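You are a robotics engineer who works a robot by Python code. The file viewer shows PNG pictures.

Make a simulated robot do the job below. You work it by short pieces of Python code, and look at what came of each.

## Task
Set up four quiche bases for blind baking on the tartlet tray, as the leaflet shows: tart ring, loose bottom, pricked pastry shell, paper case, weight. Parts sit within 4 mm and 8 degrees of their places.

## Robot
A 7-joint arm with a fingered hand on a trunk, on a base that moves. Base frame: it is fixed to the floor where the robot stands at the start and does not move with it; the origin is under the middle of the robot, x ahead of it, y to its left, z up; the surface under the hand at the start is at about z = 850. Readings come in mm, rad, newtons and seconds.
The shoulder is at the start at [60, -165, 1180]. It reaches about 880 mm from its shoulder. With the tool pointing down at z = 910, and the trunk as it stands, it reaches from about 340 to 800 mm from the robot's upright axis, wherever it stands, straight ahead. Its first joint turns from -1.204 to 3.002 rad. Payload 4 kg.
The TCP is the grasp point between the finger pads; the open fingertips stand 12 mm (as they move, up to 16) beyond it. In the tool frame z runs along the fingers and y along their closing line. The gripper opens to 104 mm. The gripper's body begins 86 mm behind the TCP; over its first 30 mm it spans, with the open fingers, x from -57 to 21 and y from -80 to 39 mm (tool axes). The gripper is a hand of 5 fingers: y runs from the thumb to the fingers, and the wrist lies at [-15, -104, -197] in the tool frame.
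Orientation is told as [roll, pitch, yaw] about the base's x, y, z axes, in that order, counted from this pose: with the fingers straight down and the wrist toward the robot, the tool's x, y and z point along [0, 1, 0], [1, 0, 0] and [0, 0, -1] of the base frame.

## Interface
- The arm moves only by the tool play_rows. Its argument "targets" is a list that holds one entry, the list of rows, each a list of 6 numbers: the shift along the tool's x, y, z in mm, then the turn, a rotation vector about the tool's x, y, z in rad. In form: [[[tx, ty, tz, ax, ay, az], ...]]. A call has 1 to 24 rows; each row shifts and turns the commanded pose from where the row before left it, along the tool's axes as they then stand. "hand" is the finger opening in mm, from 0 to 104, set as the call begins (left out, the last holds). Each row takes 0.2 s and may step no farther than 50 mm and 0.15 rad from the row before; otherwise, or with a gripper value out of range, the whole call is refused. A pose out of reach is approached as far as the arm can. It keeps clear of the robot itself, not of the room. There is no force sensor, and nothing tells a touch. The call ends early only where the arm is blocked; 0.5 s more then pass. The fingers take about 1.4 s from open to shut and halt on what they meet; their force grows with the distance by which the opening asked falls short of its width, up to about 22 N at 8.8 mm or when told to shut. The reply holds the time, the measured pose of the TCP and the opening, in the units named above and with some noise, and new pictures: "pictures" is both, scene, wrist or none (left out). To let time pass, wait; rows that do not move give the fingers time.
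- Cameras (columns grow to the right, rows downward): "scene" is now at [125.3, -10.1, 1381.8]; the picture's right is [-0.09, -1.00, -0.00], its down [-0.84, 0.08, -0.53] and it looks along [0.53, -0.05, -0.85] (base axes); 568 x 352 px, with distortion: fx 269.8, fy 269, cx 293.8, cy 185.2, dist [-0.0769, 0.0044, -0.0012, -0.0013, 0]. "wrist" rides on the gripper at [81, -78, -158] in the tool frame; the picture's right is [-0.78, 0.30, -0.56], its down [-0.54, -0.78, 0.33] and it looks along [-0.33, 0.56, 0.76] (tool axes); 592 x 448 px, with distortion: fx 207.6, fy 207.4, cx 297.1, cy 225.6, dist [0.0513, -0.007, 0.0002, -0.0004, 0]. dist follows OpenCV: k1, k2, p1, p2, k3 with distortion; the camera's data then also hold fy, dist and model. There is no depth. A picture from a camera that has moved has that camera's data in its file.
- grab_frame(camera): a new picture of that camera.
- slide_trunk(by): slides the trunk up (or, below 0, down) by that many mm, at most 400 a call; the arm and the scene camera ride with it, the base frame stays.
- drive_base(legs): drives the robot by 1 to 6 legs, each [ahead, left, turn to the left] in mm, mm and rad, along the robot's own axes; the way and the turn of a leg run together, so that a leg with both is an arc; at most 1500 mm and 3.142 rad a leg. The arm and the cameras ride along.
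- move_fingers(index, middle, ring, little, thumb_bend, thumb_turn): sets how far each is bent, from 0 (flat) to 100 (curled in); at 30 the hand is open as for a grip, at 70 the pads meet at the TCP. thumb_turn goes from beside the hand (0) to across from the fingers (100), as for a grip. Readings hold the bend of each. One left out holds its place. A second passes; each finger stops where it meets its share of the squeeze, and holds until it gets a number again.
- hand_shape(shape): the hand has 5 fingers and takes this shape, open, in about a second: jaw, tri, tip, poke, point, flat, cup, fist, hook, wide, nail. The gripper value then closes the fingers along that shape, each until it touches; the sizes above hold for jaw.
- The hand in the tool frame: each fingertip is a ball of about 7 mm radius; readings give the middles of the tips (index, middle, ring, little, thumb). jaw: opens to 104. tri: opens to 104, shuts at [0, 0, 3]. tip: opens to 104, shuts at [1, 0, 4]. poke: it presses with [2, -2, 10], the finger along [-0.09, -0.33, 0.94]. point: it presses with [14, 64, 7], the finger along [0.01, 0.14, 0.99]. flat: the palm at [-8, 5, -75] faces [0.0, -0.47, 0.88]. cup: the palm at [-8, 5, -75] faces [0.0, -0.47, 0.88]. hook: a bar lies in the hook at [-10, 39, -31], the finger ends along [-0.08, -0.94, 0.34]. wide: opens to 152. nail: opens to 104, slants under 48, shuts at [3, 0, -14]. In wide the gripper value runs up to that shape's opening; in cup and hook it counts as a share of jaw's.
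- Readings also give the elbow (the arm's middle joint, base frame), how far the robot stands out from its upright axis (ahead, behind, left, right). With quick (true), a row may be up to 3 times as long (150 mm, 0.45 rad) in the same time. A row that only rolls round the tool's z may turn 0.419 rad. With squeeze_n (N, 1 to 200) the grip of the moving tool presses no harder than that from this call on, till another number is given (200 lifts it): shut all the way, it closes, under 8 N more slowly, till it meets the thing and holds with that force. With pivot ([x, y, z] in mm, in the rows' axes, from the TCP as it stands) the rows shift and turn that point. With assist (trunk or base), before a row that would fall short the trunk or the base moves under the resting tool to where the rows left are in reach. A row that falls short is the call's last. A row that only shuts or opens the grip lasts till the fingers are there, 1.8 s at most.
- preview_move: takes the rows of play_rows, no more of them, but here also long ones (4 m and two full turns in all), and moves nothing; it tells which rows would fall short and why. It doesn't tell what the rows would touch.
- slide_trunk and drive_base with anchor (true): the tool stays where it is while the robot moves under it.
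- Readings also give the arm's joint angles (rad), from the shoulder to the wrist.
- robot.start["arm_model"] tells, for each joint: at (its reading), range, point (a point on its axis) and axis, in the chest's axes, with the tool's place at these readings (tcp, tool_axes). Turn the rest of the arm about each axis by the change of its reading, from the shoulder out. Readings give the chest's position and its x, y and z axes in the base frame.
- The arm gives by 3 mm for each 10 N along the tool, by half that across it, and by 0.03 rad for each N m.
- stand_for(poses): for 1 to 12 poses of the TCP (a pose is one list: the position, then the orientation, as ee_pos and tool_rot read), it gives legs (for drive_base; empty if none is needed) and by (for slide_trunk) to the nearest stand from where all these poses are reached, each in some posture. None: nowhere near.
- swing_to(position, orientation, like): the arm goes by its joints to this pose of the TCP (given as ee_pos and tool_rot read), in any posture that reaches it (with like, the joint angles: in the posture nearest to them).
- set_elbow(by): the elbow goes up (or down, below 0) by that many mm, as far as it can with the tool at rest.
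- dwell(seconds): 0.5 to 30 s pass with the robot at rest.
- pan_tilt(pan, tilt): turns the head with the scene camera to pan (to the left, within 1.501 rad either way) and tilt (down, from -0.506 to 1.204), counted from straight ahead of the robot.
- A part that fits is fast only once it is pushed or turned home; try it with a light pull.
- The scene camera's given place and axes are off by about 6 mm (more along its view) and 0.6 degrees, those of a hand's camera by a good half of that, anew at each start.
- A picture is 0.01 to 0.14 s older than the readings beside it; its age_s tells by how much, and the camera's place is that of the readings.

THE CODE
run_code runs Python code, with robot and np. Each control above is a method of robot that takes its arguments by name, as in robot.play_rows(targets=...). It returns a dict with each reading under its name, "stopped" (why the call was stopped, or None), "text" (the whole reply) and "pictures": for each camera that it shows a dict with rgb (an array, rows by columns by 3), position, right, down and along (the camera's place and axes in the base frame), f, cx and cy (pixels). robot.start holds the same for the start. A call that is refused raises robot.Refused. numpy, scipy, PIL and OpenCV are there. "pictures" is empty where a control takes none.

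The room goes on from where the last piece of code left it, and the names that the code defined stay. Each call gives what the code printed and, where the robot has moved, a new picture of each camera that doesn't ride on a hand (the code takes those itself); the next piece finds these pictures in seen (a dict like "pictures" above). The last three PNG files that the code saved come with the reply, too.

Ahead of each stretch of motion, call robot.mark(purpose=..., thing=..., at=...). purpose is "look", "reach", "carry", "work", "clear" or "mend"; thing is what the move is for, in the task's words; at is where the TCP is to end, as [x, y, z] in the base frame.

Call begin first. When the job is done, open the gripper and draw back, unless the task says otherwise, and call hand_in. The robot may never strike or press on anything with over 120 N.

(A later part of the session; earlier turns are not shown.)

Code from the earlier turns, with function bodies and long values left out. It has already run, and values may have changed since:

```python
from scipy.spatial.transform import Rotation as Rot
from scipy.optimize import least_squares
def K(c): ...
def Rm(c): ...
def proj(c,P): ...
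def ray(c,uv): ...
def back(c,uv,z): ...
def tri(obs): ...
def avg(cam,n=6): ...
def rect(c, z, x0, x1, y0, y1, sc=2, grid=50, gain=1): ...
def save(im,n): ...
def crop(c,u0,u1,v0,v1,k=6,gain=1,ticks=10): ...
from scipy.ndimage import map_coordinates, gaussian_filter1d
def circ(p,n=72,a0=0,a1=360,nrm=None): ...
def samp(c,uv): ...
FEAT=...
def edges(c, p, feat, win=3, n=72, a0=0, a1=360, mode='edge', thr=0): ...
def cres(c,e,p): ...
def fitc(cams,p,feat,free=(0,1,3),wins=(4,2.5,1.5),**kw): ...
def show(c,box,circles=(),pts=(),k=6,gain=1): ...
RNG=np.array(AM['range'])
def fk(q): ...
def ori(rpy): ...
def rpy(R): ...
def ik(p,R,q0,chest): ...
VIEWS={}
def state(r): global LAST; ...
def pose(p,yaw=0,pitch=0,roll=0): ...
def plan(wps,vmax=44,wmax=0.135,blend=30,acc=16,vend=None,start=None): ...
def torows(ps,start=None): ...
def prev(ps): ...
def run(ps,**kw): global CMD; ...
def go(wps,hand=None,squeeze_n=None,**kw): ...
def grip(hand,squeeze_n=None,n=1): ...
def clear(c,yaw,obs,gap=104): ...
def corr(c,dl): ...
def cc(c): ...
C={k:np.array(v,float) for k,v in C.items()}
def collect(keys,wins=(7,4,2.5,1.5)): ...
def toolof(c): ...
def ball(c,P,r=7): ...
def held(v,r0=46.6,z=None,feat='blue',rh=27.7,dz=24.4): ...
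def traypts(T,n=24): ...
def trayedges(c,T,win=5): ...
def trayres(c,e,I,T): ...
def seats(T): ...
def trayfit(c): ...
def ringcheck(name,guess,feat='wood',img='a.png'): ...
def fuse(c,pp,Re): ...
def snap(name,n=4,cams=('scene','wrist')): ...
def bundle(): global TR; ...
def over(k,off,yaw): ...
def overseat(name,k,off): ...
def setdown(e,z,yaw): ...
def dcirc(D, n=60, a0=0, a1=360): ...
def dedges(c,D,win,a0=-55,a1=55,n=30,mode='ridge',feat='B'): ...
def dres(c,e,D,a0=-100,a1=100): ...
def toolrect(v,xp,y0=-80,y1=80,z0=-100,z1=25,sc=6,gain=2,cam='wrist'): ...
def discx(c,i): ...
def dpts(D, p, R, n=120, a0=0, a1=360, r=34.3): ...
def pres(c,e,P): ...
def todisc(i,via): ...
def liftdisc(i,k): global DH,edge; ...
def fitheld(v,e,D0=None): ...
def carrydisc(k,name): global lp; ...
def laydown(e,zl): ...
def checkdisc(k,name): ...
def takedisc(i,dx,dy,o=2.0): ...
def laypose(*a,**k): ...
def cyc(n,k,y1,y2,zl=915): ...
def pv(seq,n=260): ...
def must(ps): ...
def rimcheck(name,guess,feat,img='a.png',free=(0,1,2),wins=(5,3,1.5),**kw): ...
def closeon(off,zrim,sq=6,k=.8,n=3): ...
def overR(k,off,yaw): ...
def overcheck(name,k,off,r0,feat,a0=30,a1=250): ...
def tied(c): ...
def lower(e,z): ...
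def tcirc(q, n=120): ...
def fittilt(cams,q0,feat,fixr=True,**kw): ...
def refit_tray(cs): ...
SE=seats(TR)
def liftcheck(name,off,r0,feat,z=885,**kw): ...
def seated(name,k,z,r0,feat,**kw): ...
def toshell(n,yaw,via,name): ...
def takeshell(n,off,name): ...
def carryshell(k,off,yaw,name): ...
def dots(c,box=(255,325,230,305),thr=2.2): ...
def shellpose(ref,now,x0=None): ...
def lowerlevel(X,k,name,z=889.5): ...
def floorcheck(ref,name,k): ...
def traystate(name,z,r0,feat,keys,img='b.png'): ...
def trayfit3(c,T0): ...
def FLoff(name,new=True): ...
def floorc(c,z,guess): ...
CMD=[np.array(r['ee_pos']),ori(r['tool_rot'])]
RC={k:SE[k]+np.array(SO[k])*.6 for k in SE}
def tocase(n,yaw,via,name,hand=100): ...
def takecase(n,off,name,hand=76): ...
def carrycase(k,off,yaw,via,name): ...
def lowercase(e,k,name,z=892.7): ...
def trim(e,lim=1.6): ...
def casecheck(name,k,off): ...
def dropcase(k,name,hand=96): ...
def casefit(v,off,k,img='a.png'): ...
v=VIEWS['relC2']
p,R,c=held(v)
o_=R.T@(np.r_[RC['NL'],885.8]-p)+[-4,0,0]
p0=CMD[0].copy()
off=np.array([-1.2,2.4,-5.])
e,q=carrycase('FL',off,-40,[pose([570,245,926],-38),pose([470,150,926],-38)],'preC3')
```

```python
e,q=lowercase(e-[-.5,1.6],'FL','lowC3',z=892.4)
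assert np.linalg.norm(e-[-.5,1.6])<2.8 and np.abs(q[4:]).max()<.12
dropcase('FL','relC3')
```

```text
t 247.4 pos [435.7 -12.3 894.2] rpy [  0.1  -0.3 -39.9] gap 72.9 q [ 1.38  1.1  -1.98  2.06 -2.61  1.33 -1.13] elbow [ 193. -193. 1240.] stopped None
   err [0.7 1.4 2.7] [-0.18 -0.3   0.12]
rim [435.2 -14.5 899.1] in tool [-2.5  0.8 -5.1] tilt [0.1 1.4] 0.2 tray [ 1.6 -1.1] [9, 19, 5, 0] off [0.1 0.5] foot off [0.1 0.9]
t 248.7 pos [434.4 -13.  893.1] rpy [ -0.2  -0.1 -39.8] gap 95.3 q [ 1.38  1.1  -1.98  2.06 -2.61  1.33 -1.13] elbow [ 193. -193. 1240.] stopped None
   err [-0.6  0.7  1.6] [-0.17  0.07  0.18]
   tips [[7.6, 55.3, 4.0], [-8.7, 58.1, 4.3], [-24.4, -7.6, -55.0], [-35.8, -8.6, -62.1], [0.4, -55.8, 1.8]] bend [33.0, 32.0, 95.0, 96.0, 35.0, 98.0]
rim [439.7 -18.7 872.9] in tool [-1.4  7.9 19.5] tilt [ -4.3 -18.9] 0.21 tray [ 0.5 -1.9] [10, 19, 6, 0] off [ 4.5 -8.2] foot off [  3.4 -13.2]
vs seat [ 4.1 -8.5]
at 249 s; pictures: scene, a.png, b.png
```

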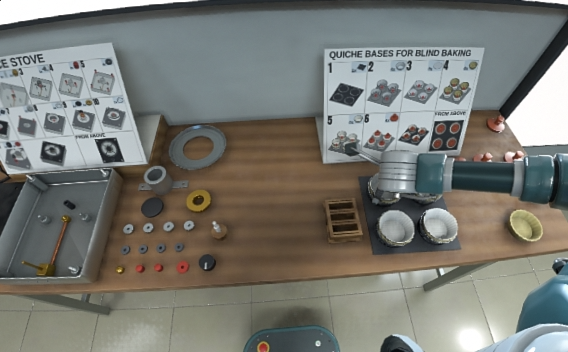

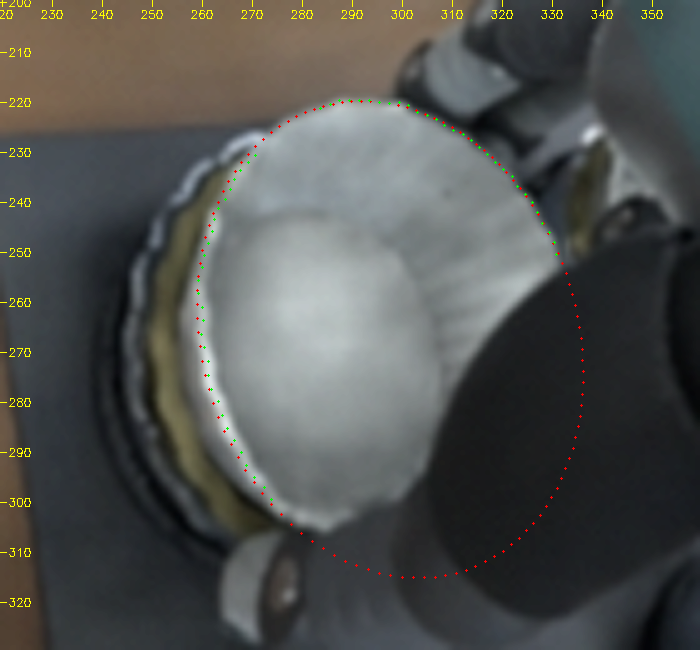

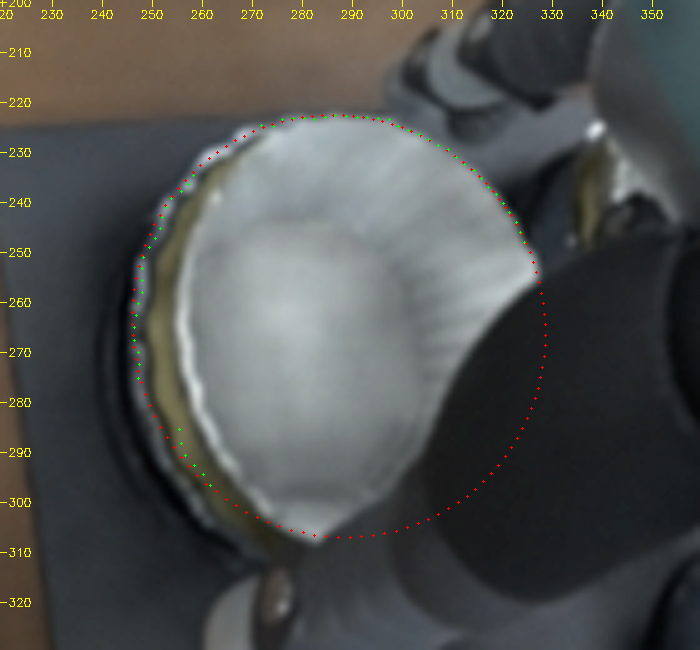

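```python
v=VIEWS['relC3'];p,R,c=held(v);o_=R.T@(np.r_[RC['FL'],885.8]-p)+[-4,0,0];e,q=casefit(v,o_,'FL','c.png');print('vs seat',(e+RC['FL']-SE['FL']).round(1))
save(crop(VIEWS['preSFR']['wrist'],325,445,312,448,8,gain=1.2),'a.png')
save(crop(VIEWS['relC1']['wrist'],300,420,120,210,9,gain=1.5),'b.png')
```

```text
rim [434.4 -18.2 885.7] in tool [-4.3  3.5  6.8] tilt [-0.2 -0.4] 0.19 tray [ 0.5 -1.9] [10, 19, 6, 0] off [ 0.3 -2.8] foot off [ 0.2 -2.9]
vs seat [-0.1 -3.1]
at 249 s; pictures: c.png, a.png, b.png
```

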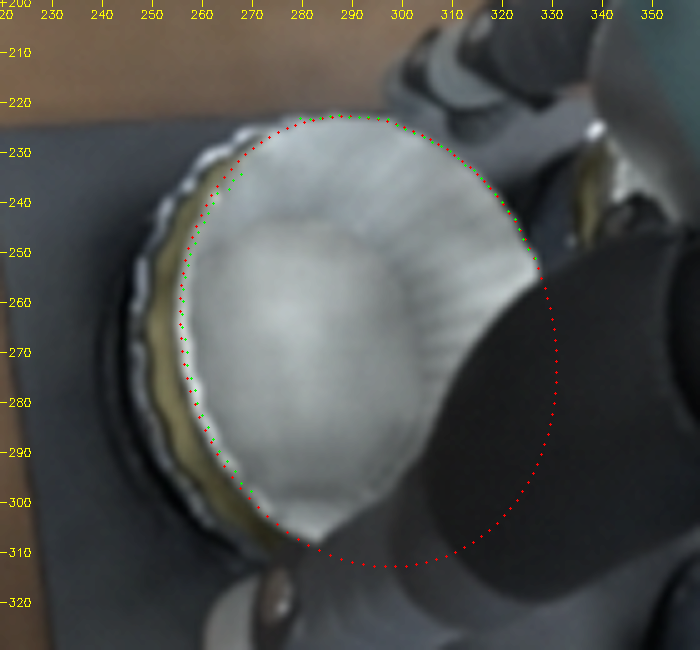

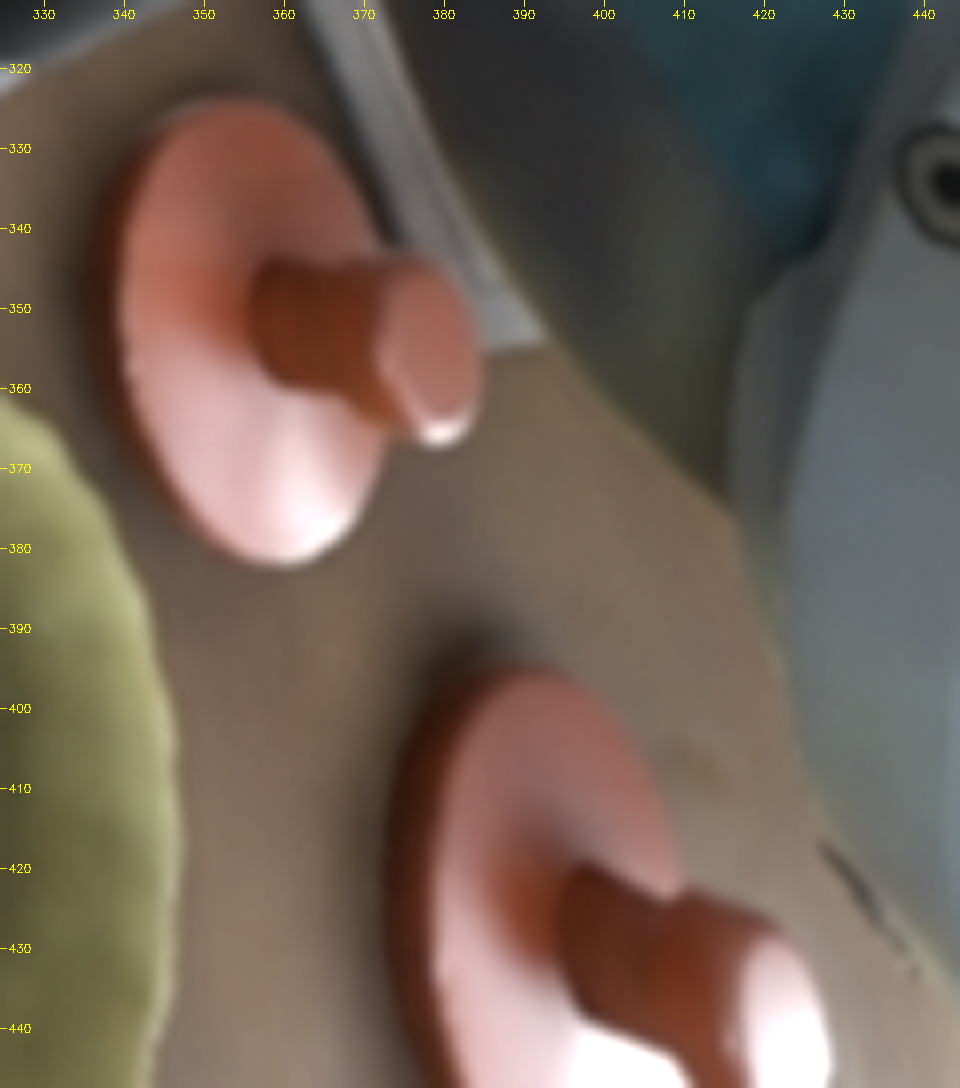

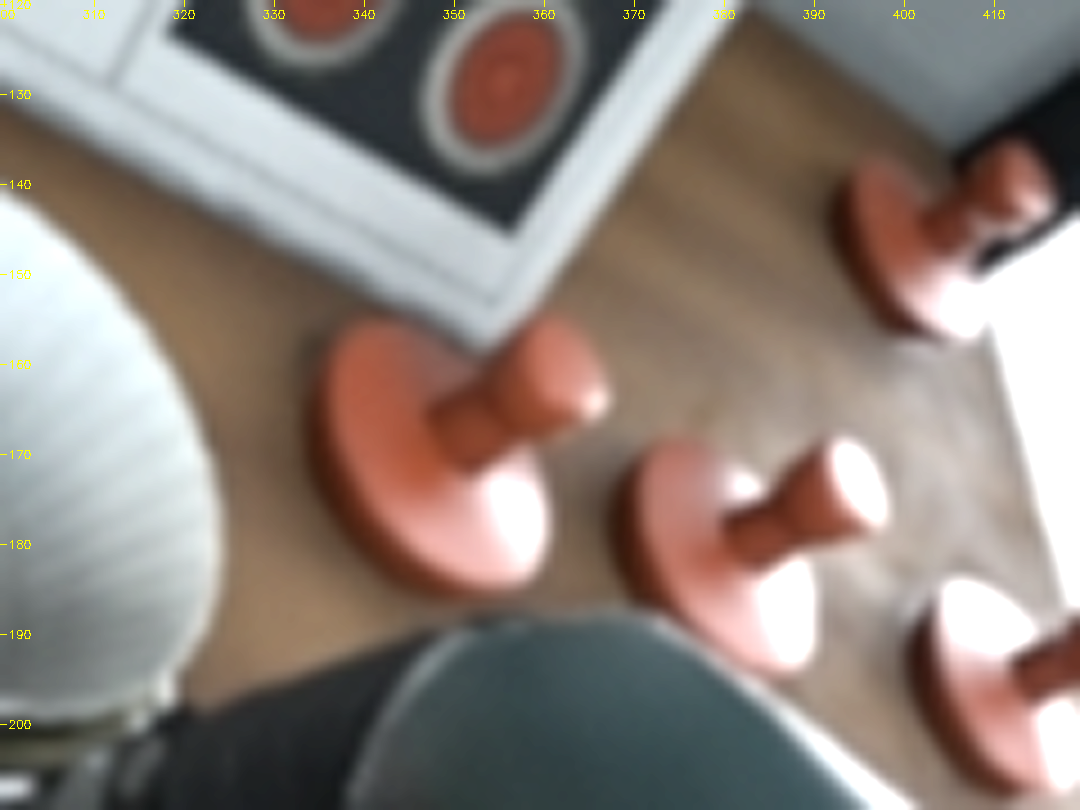

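```python
cA=cc(VIEWS['preSFR']['wrist']);cB=cc(VIEWS['relC1']['wrist']);cS=cc(VIEWS['start']['scene']);cW=cc(VIEWS['start']['wrist']);cU=cc(VIEWS['atP0']['scene'])
WK={}
for n,o in [('w0',[(cA,(378.3,355.5)),(cB,(362.5,160.7)),(cS,(385.2,152.8))]),('w1',[(cB,(395,173.5)),(cS,(419.3,147.5)),(cW,(306,332))]),('w2',[(cS,(460.3,144.7)),(cW,(340.5,349))]),('w3',[(cS,(443.7,104)),(cB,(413.3,139.8))])]:
    p,e=tri([(a,np.array(b)) for a,b in o]);print(n,p.round(1),e);WK[n]=p
FEAT['wt']=lambda x:x[...,0]-.3*x[...,1]
res=[]
for n in WK:
    q,E,m=fitc([cS,cU]+([cA,cB] if n=='w0' else [cB] if n in('w1','w3') else [cW]),[*WK[n][:2],853,29],'wt',free=(0,1,2,3),wins=(2.5,1.5));print(n,q.round(1),m.round(2));res.append(q);C[n]=q
    res+=[[*q[:2],WK[n][2],9.5],[*q[:2],846,q[3]],[*q[:2],876,10],[*q[:2],869,7],[*q[:2],861,7]]
save(show(cA,(325,445,312,448),res,k=7,gain=1.2),'a.png');save(show(cB,(320,430,125,210),res,k=9,gain=1.4),'b.png')
q0=np.array([1.3,1.0,-1.9,2.0,-2.5,1.2,-1.4]);ch0=np.array(LAST['chest position'])
for dy in (-280,-330,-380):
  print(dy);ch=ch0+[0,dy,0]
  for n,p_,yw in [('w0',[502,-252,880],0),('w1',[506,-345,880],0),('w2',[505,-452,880],0),('w3',[648,-455,880],-10),('FR',[430,-126,895],0),('NR',[317,-122,940],0),('NR45',[317,-122,940],45),('NL',[321,-9,940],0),('FL',[434,-13,895],0)]:
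    q,e=ik(np.array(p_,float),ori([0,0,np.radians(yw)]),q0,ch);print('  ',n,q.round(2),e.round(1))
```

```text
w0 [ 498.  -255.6  888.3] [array([0.3, 0.2]), array([-0.1, -0.2]), array([0. , 0.2])]
w1 [ 509.8 -345.7  887.8] [array([-0.6, -0.3]), array([ 0.7, -0.4]), array([-0.5,  0.3])]
w2 [ 511.6 -454.   887.3] [array([ 0.6, -0.4]), array([-0.7, -0.2])]
w3 [ 654.1 -465.5  887.4] [array([-0., -0.]), array([0., 0.])]
w0 [ 498.9 -255.5  858.8   28.9] 0.17
w1 [ 508.6 -345.4  858.4   28.4] 0.24
w2 [ 512.1 -456.4  856.5   28.9] 0.28
w3 [ 655.8 -467.2  857.6   28.9] 0.25
-280
   w0 [ 1.37  1.05 -1.96  1.83 -2.57  0.76 -1.8 ] 0.0
   w1 [ 1.42  1.19 -2.01  1.7  -2.4   0.55 -2.06] 0.0
   w2 [ 1.36  1.29 -1.93  1.48 -1.91  0.39 -2.67] 0.0
   w3 [ 1.17  0.86 -1.51  0.84 -1.77  0.58 -2.88] 0.0
   FR [ 1.31  0.86 -1.92  2.12 -2.72  1.16 -1.5 ] 0.0
   NR [ 1.34  0.93 -2.    2.49 -2.79  1.44 -1.36] 7.1
   NR45 [ 1.5   1.18 -2.1   2.42 -2.57  0.7  -2.29] 0.0
   NL [ 1.28  0.49 -1.89  2.37 -2.68  1.7  -1.19] 0.0
   FL [ 1.3   0.52 -1.88  2.   -2.65  1.35 -1.38] 0.0
-330
   w0 [ 1.36  0.94 -1.94  1.86 -2.6   0.87 -1.71] 0.0
   w1 [ 1.39  1.11 -1.98  1.78 -2.5   0.66 -1.91] 0.0
   w2 [ 1.44  1.25 -2.04  1.6  -2.2   0.44 -2.31] 0.0
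   w3 [ 1.26  0.85 -1.7   0.99 -1.91  0.57 -2.57] 0.0
   FR [ 1.3   0.71 -1.91  2.09 -2.7   1.26 -1.43] 0.0
   NR [ 1.28  0.73 -1.93  2.47 -2.77  1.59 -1.27] 0.0
   NR45 [ 1.47  0.98 -2.07  2.42 -2.65  0.82 -2.08] 0.0
   NL [ 1.27  0.31 -1.86  2.26 -2.62  1.75 -1.15] 0.0
   FL [ 1.29  0.37 -1.86  1.92 -2.62  1.4  -1.35] 0.0
-380
   w0 [ 1.34  0.83 -1.92  1.86 -2.62  0.97 -1.63] 0.0
   w1 [ 1.37  1.03 -1.95  1.82 -2.56  0.77 -1.8 ] 0.0
   w2 [ 1.42  1.2  -2.02  1.7  -2.38  0.53 -2.09] 0.0
   w3 [ 1.32  0.82 -1.8   1.11 -2.05  0.59 -2.32] 0.0
   FR [ 1.3   0.56 -1.89  2.03 -2.67  1.34 -1.39] 0.0
   NR [ 1.27  0.53 -1.9   2.4  -2.7   1.69 -1.2 ] 0.0
   NR45 [ 1.44  0.79 -2.03  2.39 -2.67  0.94 -1.94] 0.0
   NL [ 1.27  0.16 -1.83  2.14 -2.57  1.77 -1.13] 0.0
   FL [ 1.28  0.22 -1.84  1.81 -2.59  1.44 -1.34] 0.0
at 249 s; pictures: a.png, b.png
```

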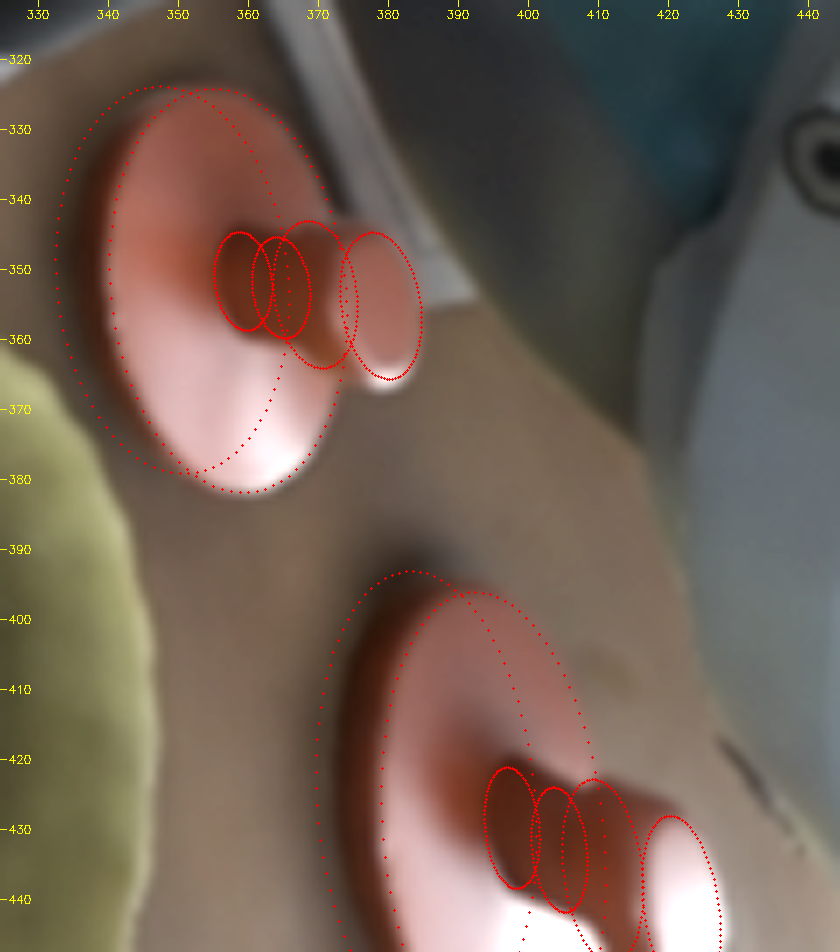

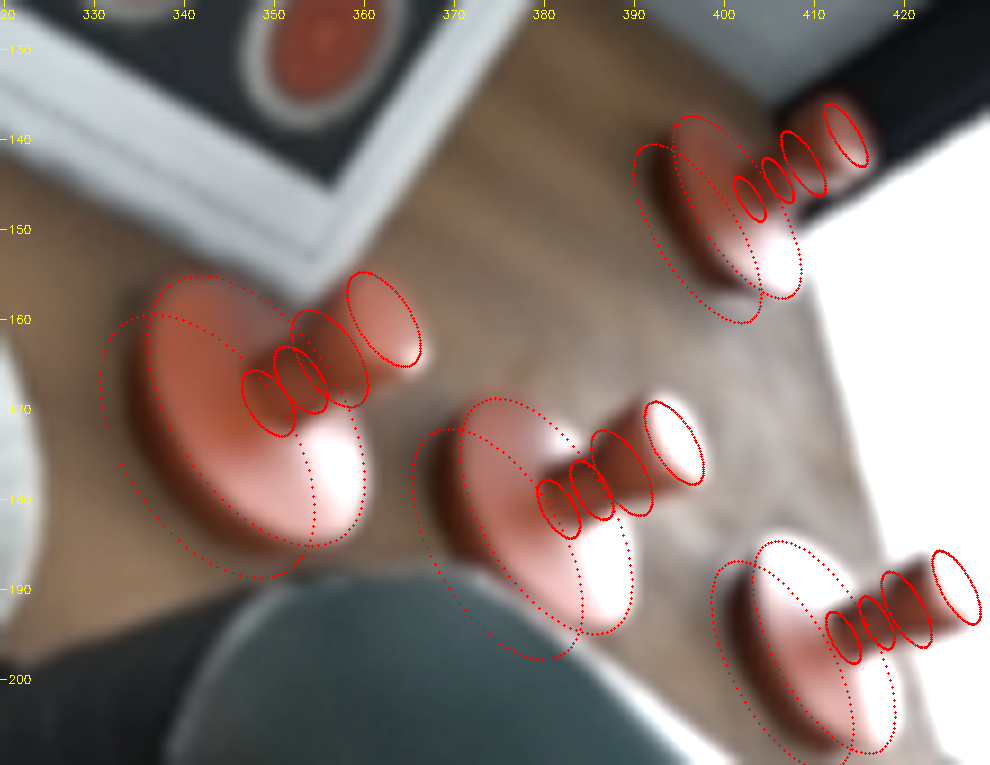

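```python
p=CMD[0].copy()
ps=plan([(p+[0,0,35],CMD[1]),pose([425,-20,985],-20)],vmax=30,acc=8,blend=15)
must(ps)
robot.mark(purpose='clear',thing='paper case',at=[425,-20,985])
r=run(ps)
v=snap('cases_done',3)
save(v['scene']['rgb'],'a.png')
print(robot.stand_for(poses=[[498.5,-255.5,879,0,0,0],[509,-345.5,879,0,0,0],[512,-455,879,0,0,0],[655,-466,879,0,0,0],[434,-13,890,0,0,0],[321,-9,890,0,0,0],[317,-122,890,0,0,0]]))
```

```text
7 every row is in reach
t 250.6 pos [424.9 -17.8 986.4] rpy [  0.1  -0.3 -20.1] gap 94.7 q [ 1.58  1.34 -1.93  2.24 -2.48  1.18 -1.62] elbow [ 120. -226. 1276.] stopped None
   err [-0.1  2.2  1.4] [-0.01 -0.36 -0.05]
{'stopped': None, 'text': 'legs: [[75.0, -375.0, 0.0]]\nby: 0.0', 'legs': [[75.0, -375.0, 0.0]], 'by': 0.0, 'pictures': {}}
at 251 s; pictures: scene, a.png
```

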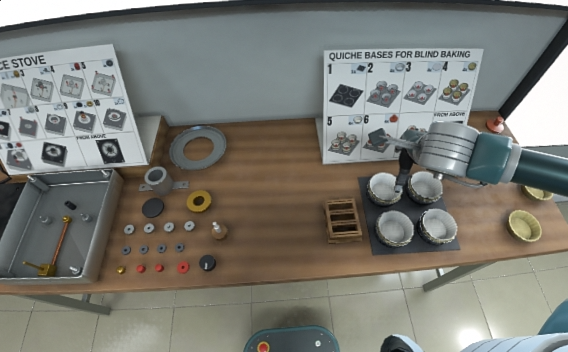

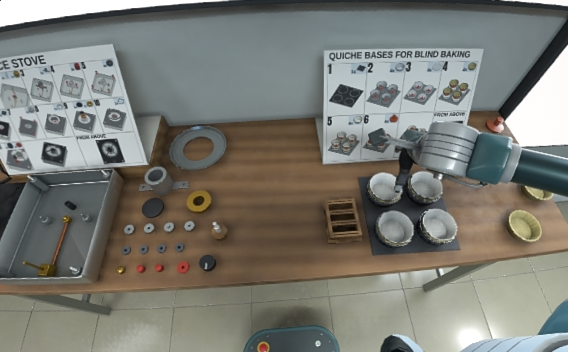

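```python
q0=np.array(LAST['joint angles']);ch=np.array(LAST['chest position'])
print(RNG.round(2))
for dx,dy in [(0,-330),(0,-360),(20,-350),(0,-390)]:
    chest=ch+[dx,dy,0]
    print('stand',dx,dy)
    for nm,p in [('w0',[498,-255,879]),('w1',[509,-345,879]),('w2',[512,-455,879]),('w3',[655,-466,879]),('w3hi',[655,-466,940])]+[(k,[*SE[k],890]) for k in SE]+[(k+'hi',[*SE[k],945]) for k in ['NL','NR']]:
        s=''
        for yaw in (-30,-15,0,15,30,45):
            q,e=ik(np.array(p,float),ori([0,0,np.radians(yaw)]),np.array([1.0,1.3,-1.9,1.9,-2.2,1.0,-1.2]),chest)
            mg=np.minimum(q-RNG[:,0],RNG[:,1]-q)
            s+=f' | {yaw}: e{e:.0f} m{mg.min():.2f}(j{mg.argmin()+1})'
        print('  ',nm,s)
```

```text
[[-1.15  2.97]
 [-0.4   2.57]
 [-2.57  2.57]
 [ 0.03  2.51]
 [-2.86  2.86]
 [-2.01  2.01]
 [-3.    3.  ]]
stand 0 -330
   w0  | -30: e0 m0.27(j5) | -15: e0 m0.22(j5) | 0: e0 m0.24(j5) | 15: e0 m0.35(j5) | 30: e0 m0.36(j3) | 45: e4 m0.02(j3)
   w1  | -30: e0 m0.28(j5) | -15: e0 m0.28(j5) | 0: e0 m0.36(j5) | 15: e0 m0.54(j3) | 30: e1 m0.02(j7) | 45: e30 m0.02(j3)
   w2  | -30: e0 m0.36(j5) | -15: e0 m0.44(j5) | 0: e0 m0.63(j3) | 15: e4 m0.02(j7) | 30: e34 m0.02(j3) | 45: e34 m0.02(j3)
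   w3  | -30: e0 m0.75(j3) | -15: e0 m0.53(j7) | 0: e6 m0.02(j7) | 15: e38 m0.02(j7) | 30: e68 m0.02(j7) | 45: e16 m0.02(j3)
   w3hi  | -30: e0 m0.76(j5) | -15: e0 m0.53(j7) | 0: e1 m0.02(j7) | 15: e36 m0.02(j7) | 30: e69 m0.02(j7) | 45: e98 m0.02(j3)
   FL  | -30: e0 m0.31(j6) | -15: e0 m0.30(j5) | 0: e0 m0.23(j5) | 15: e0 m0.21(j5) | 30: e0 m0.24(j5) | 45: e0 m0.35(j5)
   FR  | -30: e0 m0.29(j5) | -15: e0 m0.19(j5) | 0: e0 m0.14(j5) | 15: e0 m0.14(j5) | 30: e0 m0.22(j5) | 45: e0 m0.38(j5)
   NL  | -30: e0 m0.05(j6) | -15: e0 m0.17(j6) | 0: e0 m0.11(j5) | 15: e0 m0.04(j5) | 30: e0 m0.03(j5) | 45: e0 m0.08(j5)
   NR  | -30: e0 m0.11(j6) | -15: e0 m0.03(j5) | 0: e0 m0.02(j5) | 15: e11 m0.02(j5) | 30: e0 m0.02(j5) | 45: e0 m0.05(j5)
   NLhi  | -30: e0 m0.02(j6) | -15: e0 m0.11(j6) | 0: e0 m0.25(j4) | 15: e0 m0.19(j5) | 30: e0 m0.18(j5) | 45: e0 m0.21(j4)
   NRhi  | -30: e0 m0.04(j6) | -15: e0 m0.08(j4) | 0: e0 m0.04(j4) | 15: e0 m0.03(j4) | 30: e0 m0.05(j4) | 45: e0 m0.09(j4)
stand 0 -360
   w0  | -30: e0 m0.28(j5) | -15: e0 m0.23(j5) | 0: e0 m0.23(j5) | 15: e0 m0.31(j5) | 30: e0 m0.45(j3) | 45: e0 m0.02(j7)
   w1  | -30: e0 m0.28(j5) | -15: e0 m0.26(j5) | 0: e0 m0.32(j5) | 15: e0 m0.50(j5) | 30: e0 m0.09(j7) | 45: e22 m0.02(j3)
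   w2  | -30: e0 m0.33(j5) | -15: e0 m0.38(j5) | 0: e0 m0.57(j5) | 15: e0 m0.08(j7) | 30: e25 m0.02(j3) | 45: e34 m0.02(j3)
   w3  | -30: e0 m0.69(j5) | -15: e0 m0.69(j7) | 0: e0 m0.08(j7) | 15: e30 m0.02(j7) | 30: e60 m0.02(j7) | 45: e10 m0.02(j3)
   w3hi  | -30: e0 m0.71(j5) | -15: e0 m0.66(j7) | 0: e0 m0.14(j7) | 15: e27 m0.02(j7) | 30: e61 m0.02(j7) | 45: e90 m0.02(j3)
   FL  | -30: e0 m0.30(j6) | -15: e0 m0.32(j5) | 0: e0 m0.26(j5) | 15: e0 m0.23(j5) | 30: e0 m0.26(j5) | 45: e0 m0.36(j5)
   FR  | -30: e0 m0.32(j5) | -15: e0 m0.22(j5) | 0: e0 m0.16(j5) | 15: e0 m0.15(j5) | 30: e0 m0.22(j5) | 45: e0 m0.36(j5)
   NL  | -30: e0 m0.05(j6) | -15: e0 m0.16(j6) | 0: e0 m0.15(j5) | 15: e0 m0.08(j5) | 30: e0 m0.06(j5) | 45: e0 m0.10(j5)
   NR  | -30: e0 m0.08(j6) | -15: e0 m0.08(j5) | 0: e0 m0.02(j5) | 15: e5 m0.02(j5) | 30: e5 m0.02(j5) | 45: e0 m0.04(j5)
   NLhi  | -30: e0 m0.02(j6) | -15: e0 m0.10(j6) | 0: e0 m0.25(j6) | 15: e0 m0.23(j5) | 30: e0 m0.21(j5) | 45: e0 m0.25(j5)
   NRhi  | -30: e0 m0.02(j6) | -15: e0 m0.13(j4) | 0: e0 m0.08(j4) | 15: e0 m0.06(j4) | 30: e0 m0.07(j4) | 45: e0 m0.11(j4)
stand 20 -350
   w0  | -30: e0 m0.25(j5) | -15: e0 m0.19(j5) | 0: e0 m0.19(j5) | 15: e0 m0.27(j5) | 30: e0 m0.46(j5) | 45: e0 m0.02(j3)
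   w1  | -30: e0 m0.25(j5) | -15: e0 m0.23(j5) | 0: e0 m0.28(j5) | 15: e0 m0.46(j5) | 30: e0 m0.02(j3) | 45: e21 m0.02(j3)
   w2  | -30: e0 m0.30(j5) | -15: e0 m0.35(j5) | 0: e0 m0.54(j5) | 15: e0 m0.07(j7) | 30: e25 m0.02(j3) | 45: e37 m0.02(j3)
   w3  | -30: e0 m0.64(j5) | -15: e0 m0.72(j3) | 0: e0 m0.14(j7) | 15: e27 m0.02(j7) | 30: e58 m0.02(j7) | 45: e7 m0.02(j3)
   w3hi  | -30: e0 m0.68(j5) | -15: e0 m0.69(j7) | 0: e0 m0.18(j7) | 15: e25 m0.02(j7) | 30: e59 m0.02(j7) | 45: e88 m0.02(j7)
   FL  | -30: e0 m0.26(j6) | -15: e0 m0.30(j5) | 0: e0 m0.23(j5) | 15: e0 m0.19(j5) | 30: e0 m0.21(j5) | 45: e0 m0.30(j5)
   FR  | -30: e0 m0.29(j5) | -15: e0 m0.19(j5) | 0: e0 m0.12(j5) | 15: e0 m0.11(j5) | 30: e0 m0.17(j5) | 45: e0 m0.31(j5)
   NL  | -30: e0 m0.02(j6) | -15: e0 m0.11(j6) | 0: e0 m0.11(j5) | 15: e0 m0.04(j5) | 30: e0 m0.02(j5) | 45: e0 m0.05(j5)
   NR  | -30: e0 m0.04(j6) | -15: e0 m0.03(j5) | 0: e0 m0.02(j5) | 15: e9 m0.02(j5) | 30: e9 m0.02(j5) | 45: e0 m0.02(j5)
   NLhi  | -30: e0 m0.02(j6) | -15: e0 m0.05(j6) | 0: e0 m0.20(j6) | 15: e0 m0.19(j5) | 30: e0 m0.17(j5) | 45: e0 m0.20(j4)
   NRhi  | -30: e0 m0.02(j6) | -15: e0 m0.06(j4) | 0: e0 m0.02(j4) | 15: e5 m0.02(j4) | 30: e3 m0.02(j4) | 45: e0 m0.05(j4)
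stand 0 -390
   w0  | -30: e0 m0.30(j5) | -15: e0 m0.23(j5) | 0: e0 m0.22(j5) | 15: e0 m0.29(j5) | 30: e0 m0.45(j5) | 45: e0 m0.02(j3)
   w1  | -30: e0 m0.28(j5) | -15: e0 m0.25(j5) | 0: e0 m0.29(j5) | 15: e0 m0.43(j5) | 30: e0 m0.02(j3) | 45: e14 m0.02(j7)
   w2  | -30: e0 m0.31(j5) | -15: e0 m0.34(j5) | 0: e0 m0.47(j5) | 15: e0 m0.33(j7) | 30: e16 m0.02(j3) | 45: e31 m0.02(j3)
   w3  | -30: e0 m0.64(j5) | -15: e0 m0.72(j3) | 0: e0 m0.26(j7) | 15: e21 m0.02(j7) | 30: e53 m0.02(j7) | 45: e11 m0.02(j3)
   w3hi  | -30: e0 m0.67(j5) | -15: e0 m0.77(j7) | 0: e0 m0.28(j7) | 15: e19 m0.02(j7) | 30: e53 m0.02(j7) | 45: e82 m0.02(j3)
   FL  | -30: e0 m0.30(j6) | -15: e0 m0.35(j5) | 0: e0 m0.28(j5) | 15: e0 m0.25(j5) | 30: e0 m0.27(j5) | 45: e0 m0.37(j5)
   FR  | -30: e0 m0.32(j6) | -15: e0 m0.25(j5) | 0: e0 m0.18(j5) | 15: e0 m0.17(j5) | 30: e0 m0.22(j5) | 45: e0 m0.35(j5)
   NL  | -30: e0 m0.05(j6) | -15: e0 m0.16(j6) | 0: e0 m0.19(j5) | 15: e0 m0.12(j5) | 30: e0 m0.09(j5) | 45: e0 m0.13(j5)
   NR  | -30: e0 m0.06(j6) | -15: e0 m0.13(j5) | 0: e0 m0.02(j5) | 15: e0 m0.02(j5) | 30: e5 m0.02(j5) | 45: e0 m0.04(j5)
   NLhi  | -30: e0 m0.02(j6) | -15: e0 m0.10(j6) | 0: e0 m0.25(j6) | 15: e0 m0.26(j5) | 30: e0 m0.24(j5) | 45: e0 m0.27(j5)
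   NRhi  | -30: e0 m0.02(j6) | -15: e0 m0.12(j6) | 0: e0 m0.13(j4) | 15: e0 m0.10(j4) | 30: e0 m0.10(j4) | 45: e0 m0.13(j4)
at 251 s; pictures: none, as the robot has not moved
```

```python
robot.mark(purpose='reach',thing='weight',at=[396,-398,986])
r=robot.drive_base(legs=[[-30,-380,0]])
state(r);print(r['robot x, y, heading'],r['chest position'])
CMD=[np.array(r['ee_pos']),ori(r['tool_rot'])]
v=snap('wstand',4)
from PIL import Image
Image.fromarray(np.clip(v['scene']['rgb'],0,255).astype('uint8')).resize((1420,880),Image.LANCZOS).save('a.png')
Image.fromarray(np.clip(v['wrist']['rgb'],0,255).astype('uint8')).resize((1184,896),Image.LANCZOS).save('b.png')
```

```text
t 254.1 pos [ 390.9 -402.8  985.4] rpy [  0.1  -0.1 -20.8] gap 94.7 q [ 1.58  1.34 -1.93  2.24 -2.48  1.18 -1.63] elbow [  86. -606. 1277.] stopped None
[-70.1, -113.4, -0.01] [-64.6, -120.2, 1282.7]
at 254 s; pictures: scene, a.png, b.png
```

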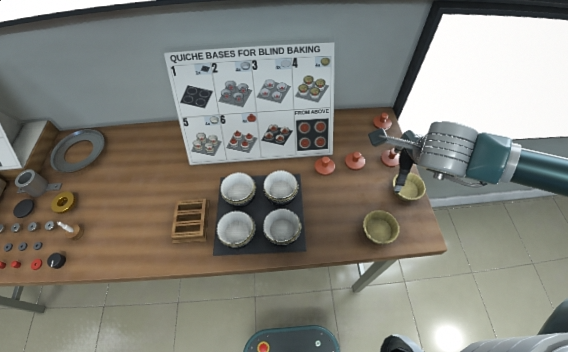

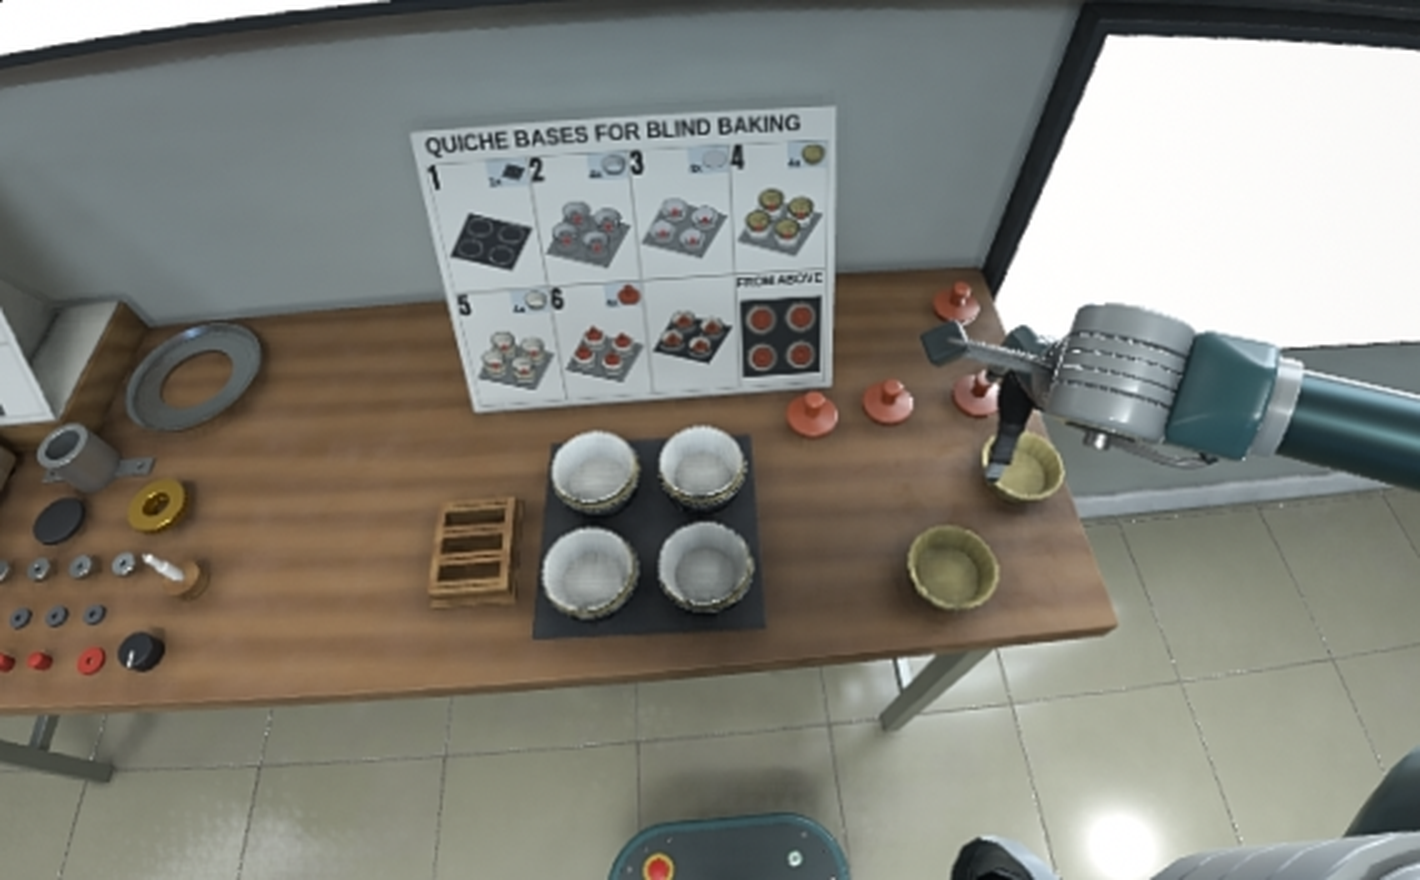

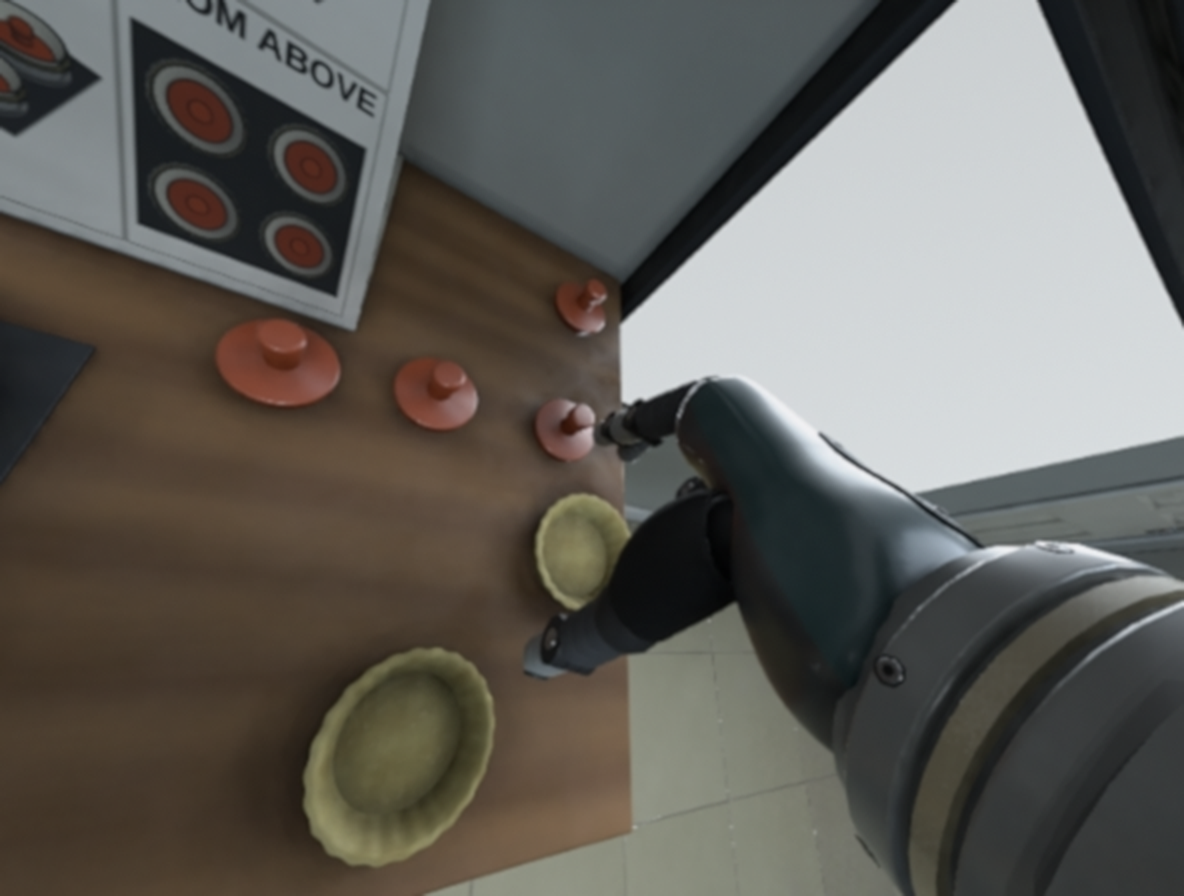

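```python
v=VIEWS['wstand'];cs=cc(v['scene']);p,R,cw=held(v)
traystate('wstand',885.8,42.7,'B',['FL','FR','NL','NR'],'b.png')
res=[];EE=[]
for k in ['w0','w1','w2','w3']:
    q,E,m=fitc([cs,cw],[*C[k][:2],858,28.8],'wt',free=(0,1,2,3),wins=(3,2,1.5))
    q2,E2,m2=fitc([cw],[*C[k][:2],858,28.8],'wt',free=(0,1),wins=(3,2,1.5))
    q3,E3,m3=fitc([cs],[*C[k][:2],858,28.8],'wt',free=(0,1),wins=(3,2,1.5))
    print(k,q.round(1),m.round(2),'wrist',q2[:2].round(1),'scene',q3[:2].round(1));res+=[np.r_[q[:2],858,28.8],np.r_[q[:2],888,9.5],np.r_[q[:2],876,10.3]]
save(show(cw,(95,325,125,245),res,None,k=6,gain=1.3),'a.png')
save(crop(cw,(95,255,145,225),k=8) if False else show(cw,(95,255,145,225),[],None,k=8,gain=1.4),'c.png')
```

```text
tray [375.63  -68.065  -0.035 848.274 112.945] [12, 23, 24, 23]
FL [ 1.2 -0.5] 43.1 0.12 70
FR [1.7 0.2] 42.9 0.1 70
NL [-0.6 -0.9] 42.9 0.1 70
NR [-0.1  0.6] 43.1 0.2 69
w0 [ 502.8 -256.8  854.8   29.4] 0.1 wrist [ 501.1 -257.1] scene [ 499.7 -256.3]
w1 [ 513.  -347.5  854.5   29.3] 0.2 wrist [ 511.1 -346.8] scene [ 509.5 -346.6]
w2 [ 517.9 -460.8  848.4   29.6] 0.3 wrist [ 512.6 -455.6] scene [ 510.7 -455.4]
w3 [ 647.4 -463.5  866.5   28.5] 0.11 wrist [ 656.8 -468.4] scene [ 654.7 -467.9]
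Traceback (most recent call last):
  File "code113", line 9, in <module>
    save(show(cw,(95,325,125,245),res,None,k=6,gain=1.3),'a.png')
         ~~~~^^^^^^^^^^^^^^^^^^^^^^^^^^^^^^^^^^^^^^^^^^^
  File "code4", line 51, in show
    for e in pts:
             ^^^
TypeError: 'NoneType' object is not iterable
at 254 s; pictures: b.png
```

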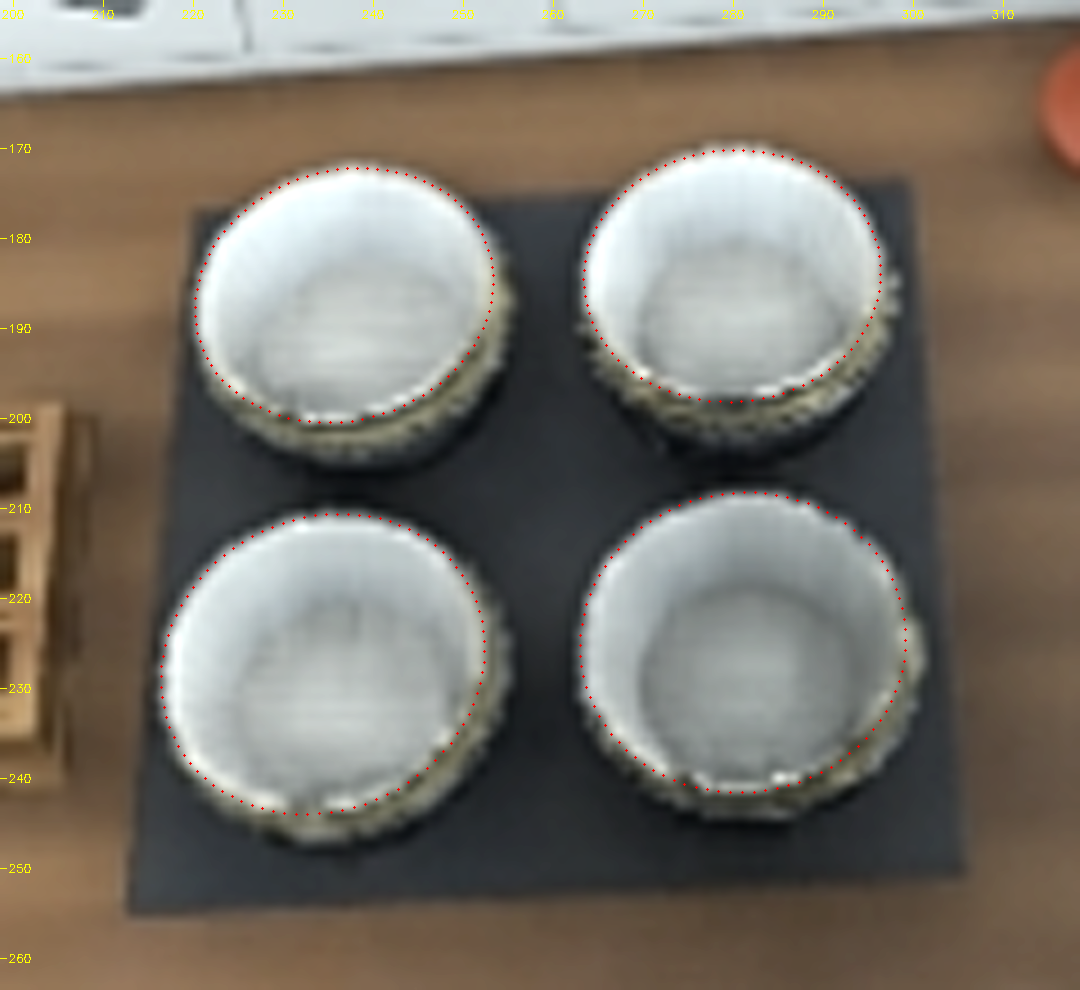

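```python
res=[]
for xy in [(501.1,-257.1),(511.1,-346.8),(512.6,-455.6),(656.8,-468.4)]:
    res+=[np.r_[xy,858,28.8],np.r_[xy,888,9.5],np.r_[xy,876,10.3]]
save(show(cw,(95,325,125,245),res,[],k=6,gain=1.3),'a.png')
save(show(cw,(95,255,145,225),[],[],k=8,gain=1.5),'c.png')
save(show(cs,(305,405,105,185),[],[],k=12,gain=1.2),'b.png')
```

```text
at 254 s; pictures: a.png, c.png, b.png
```

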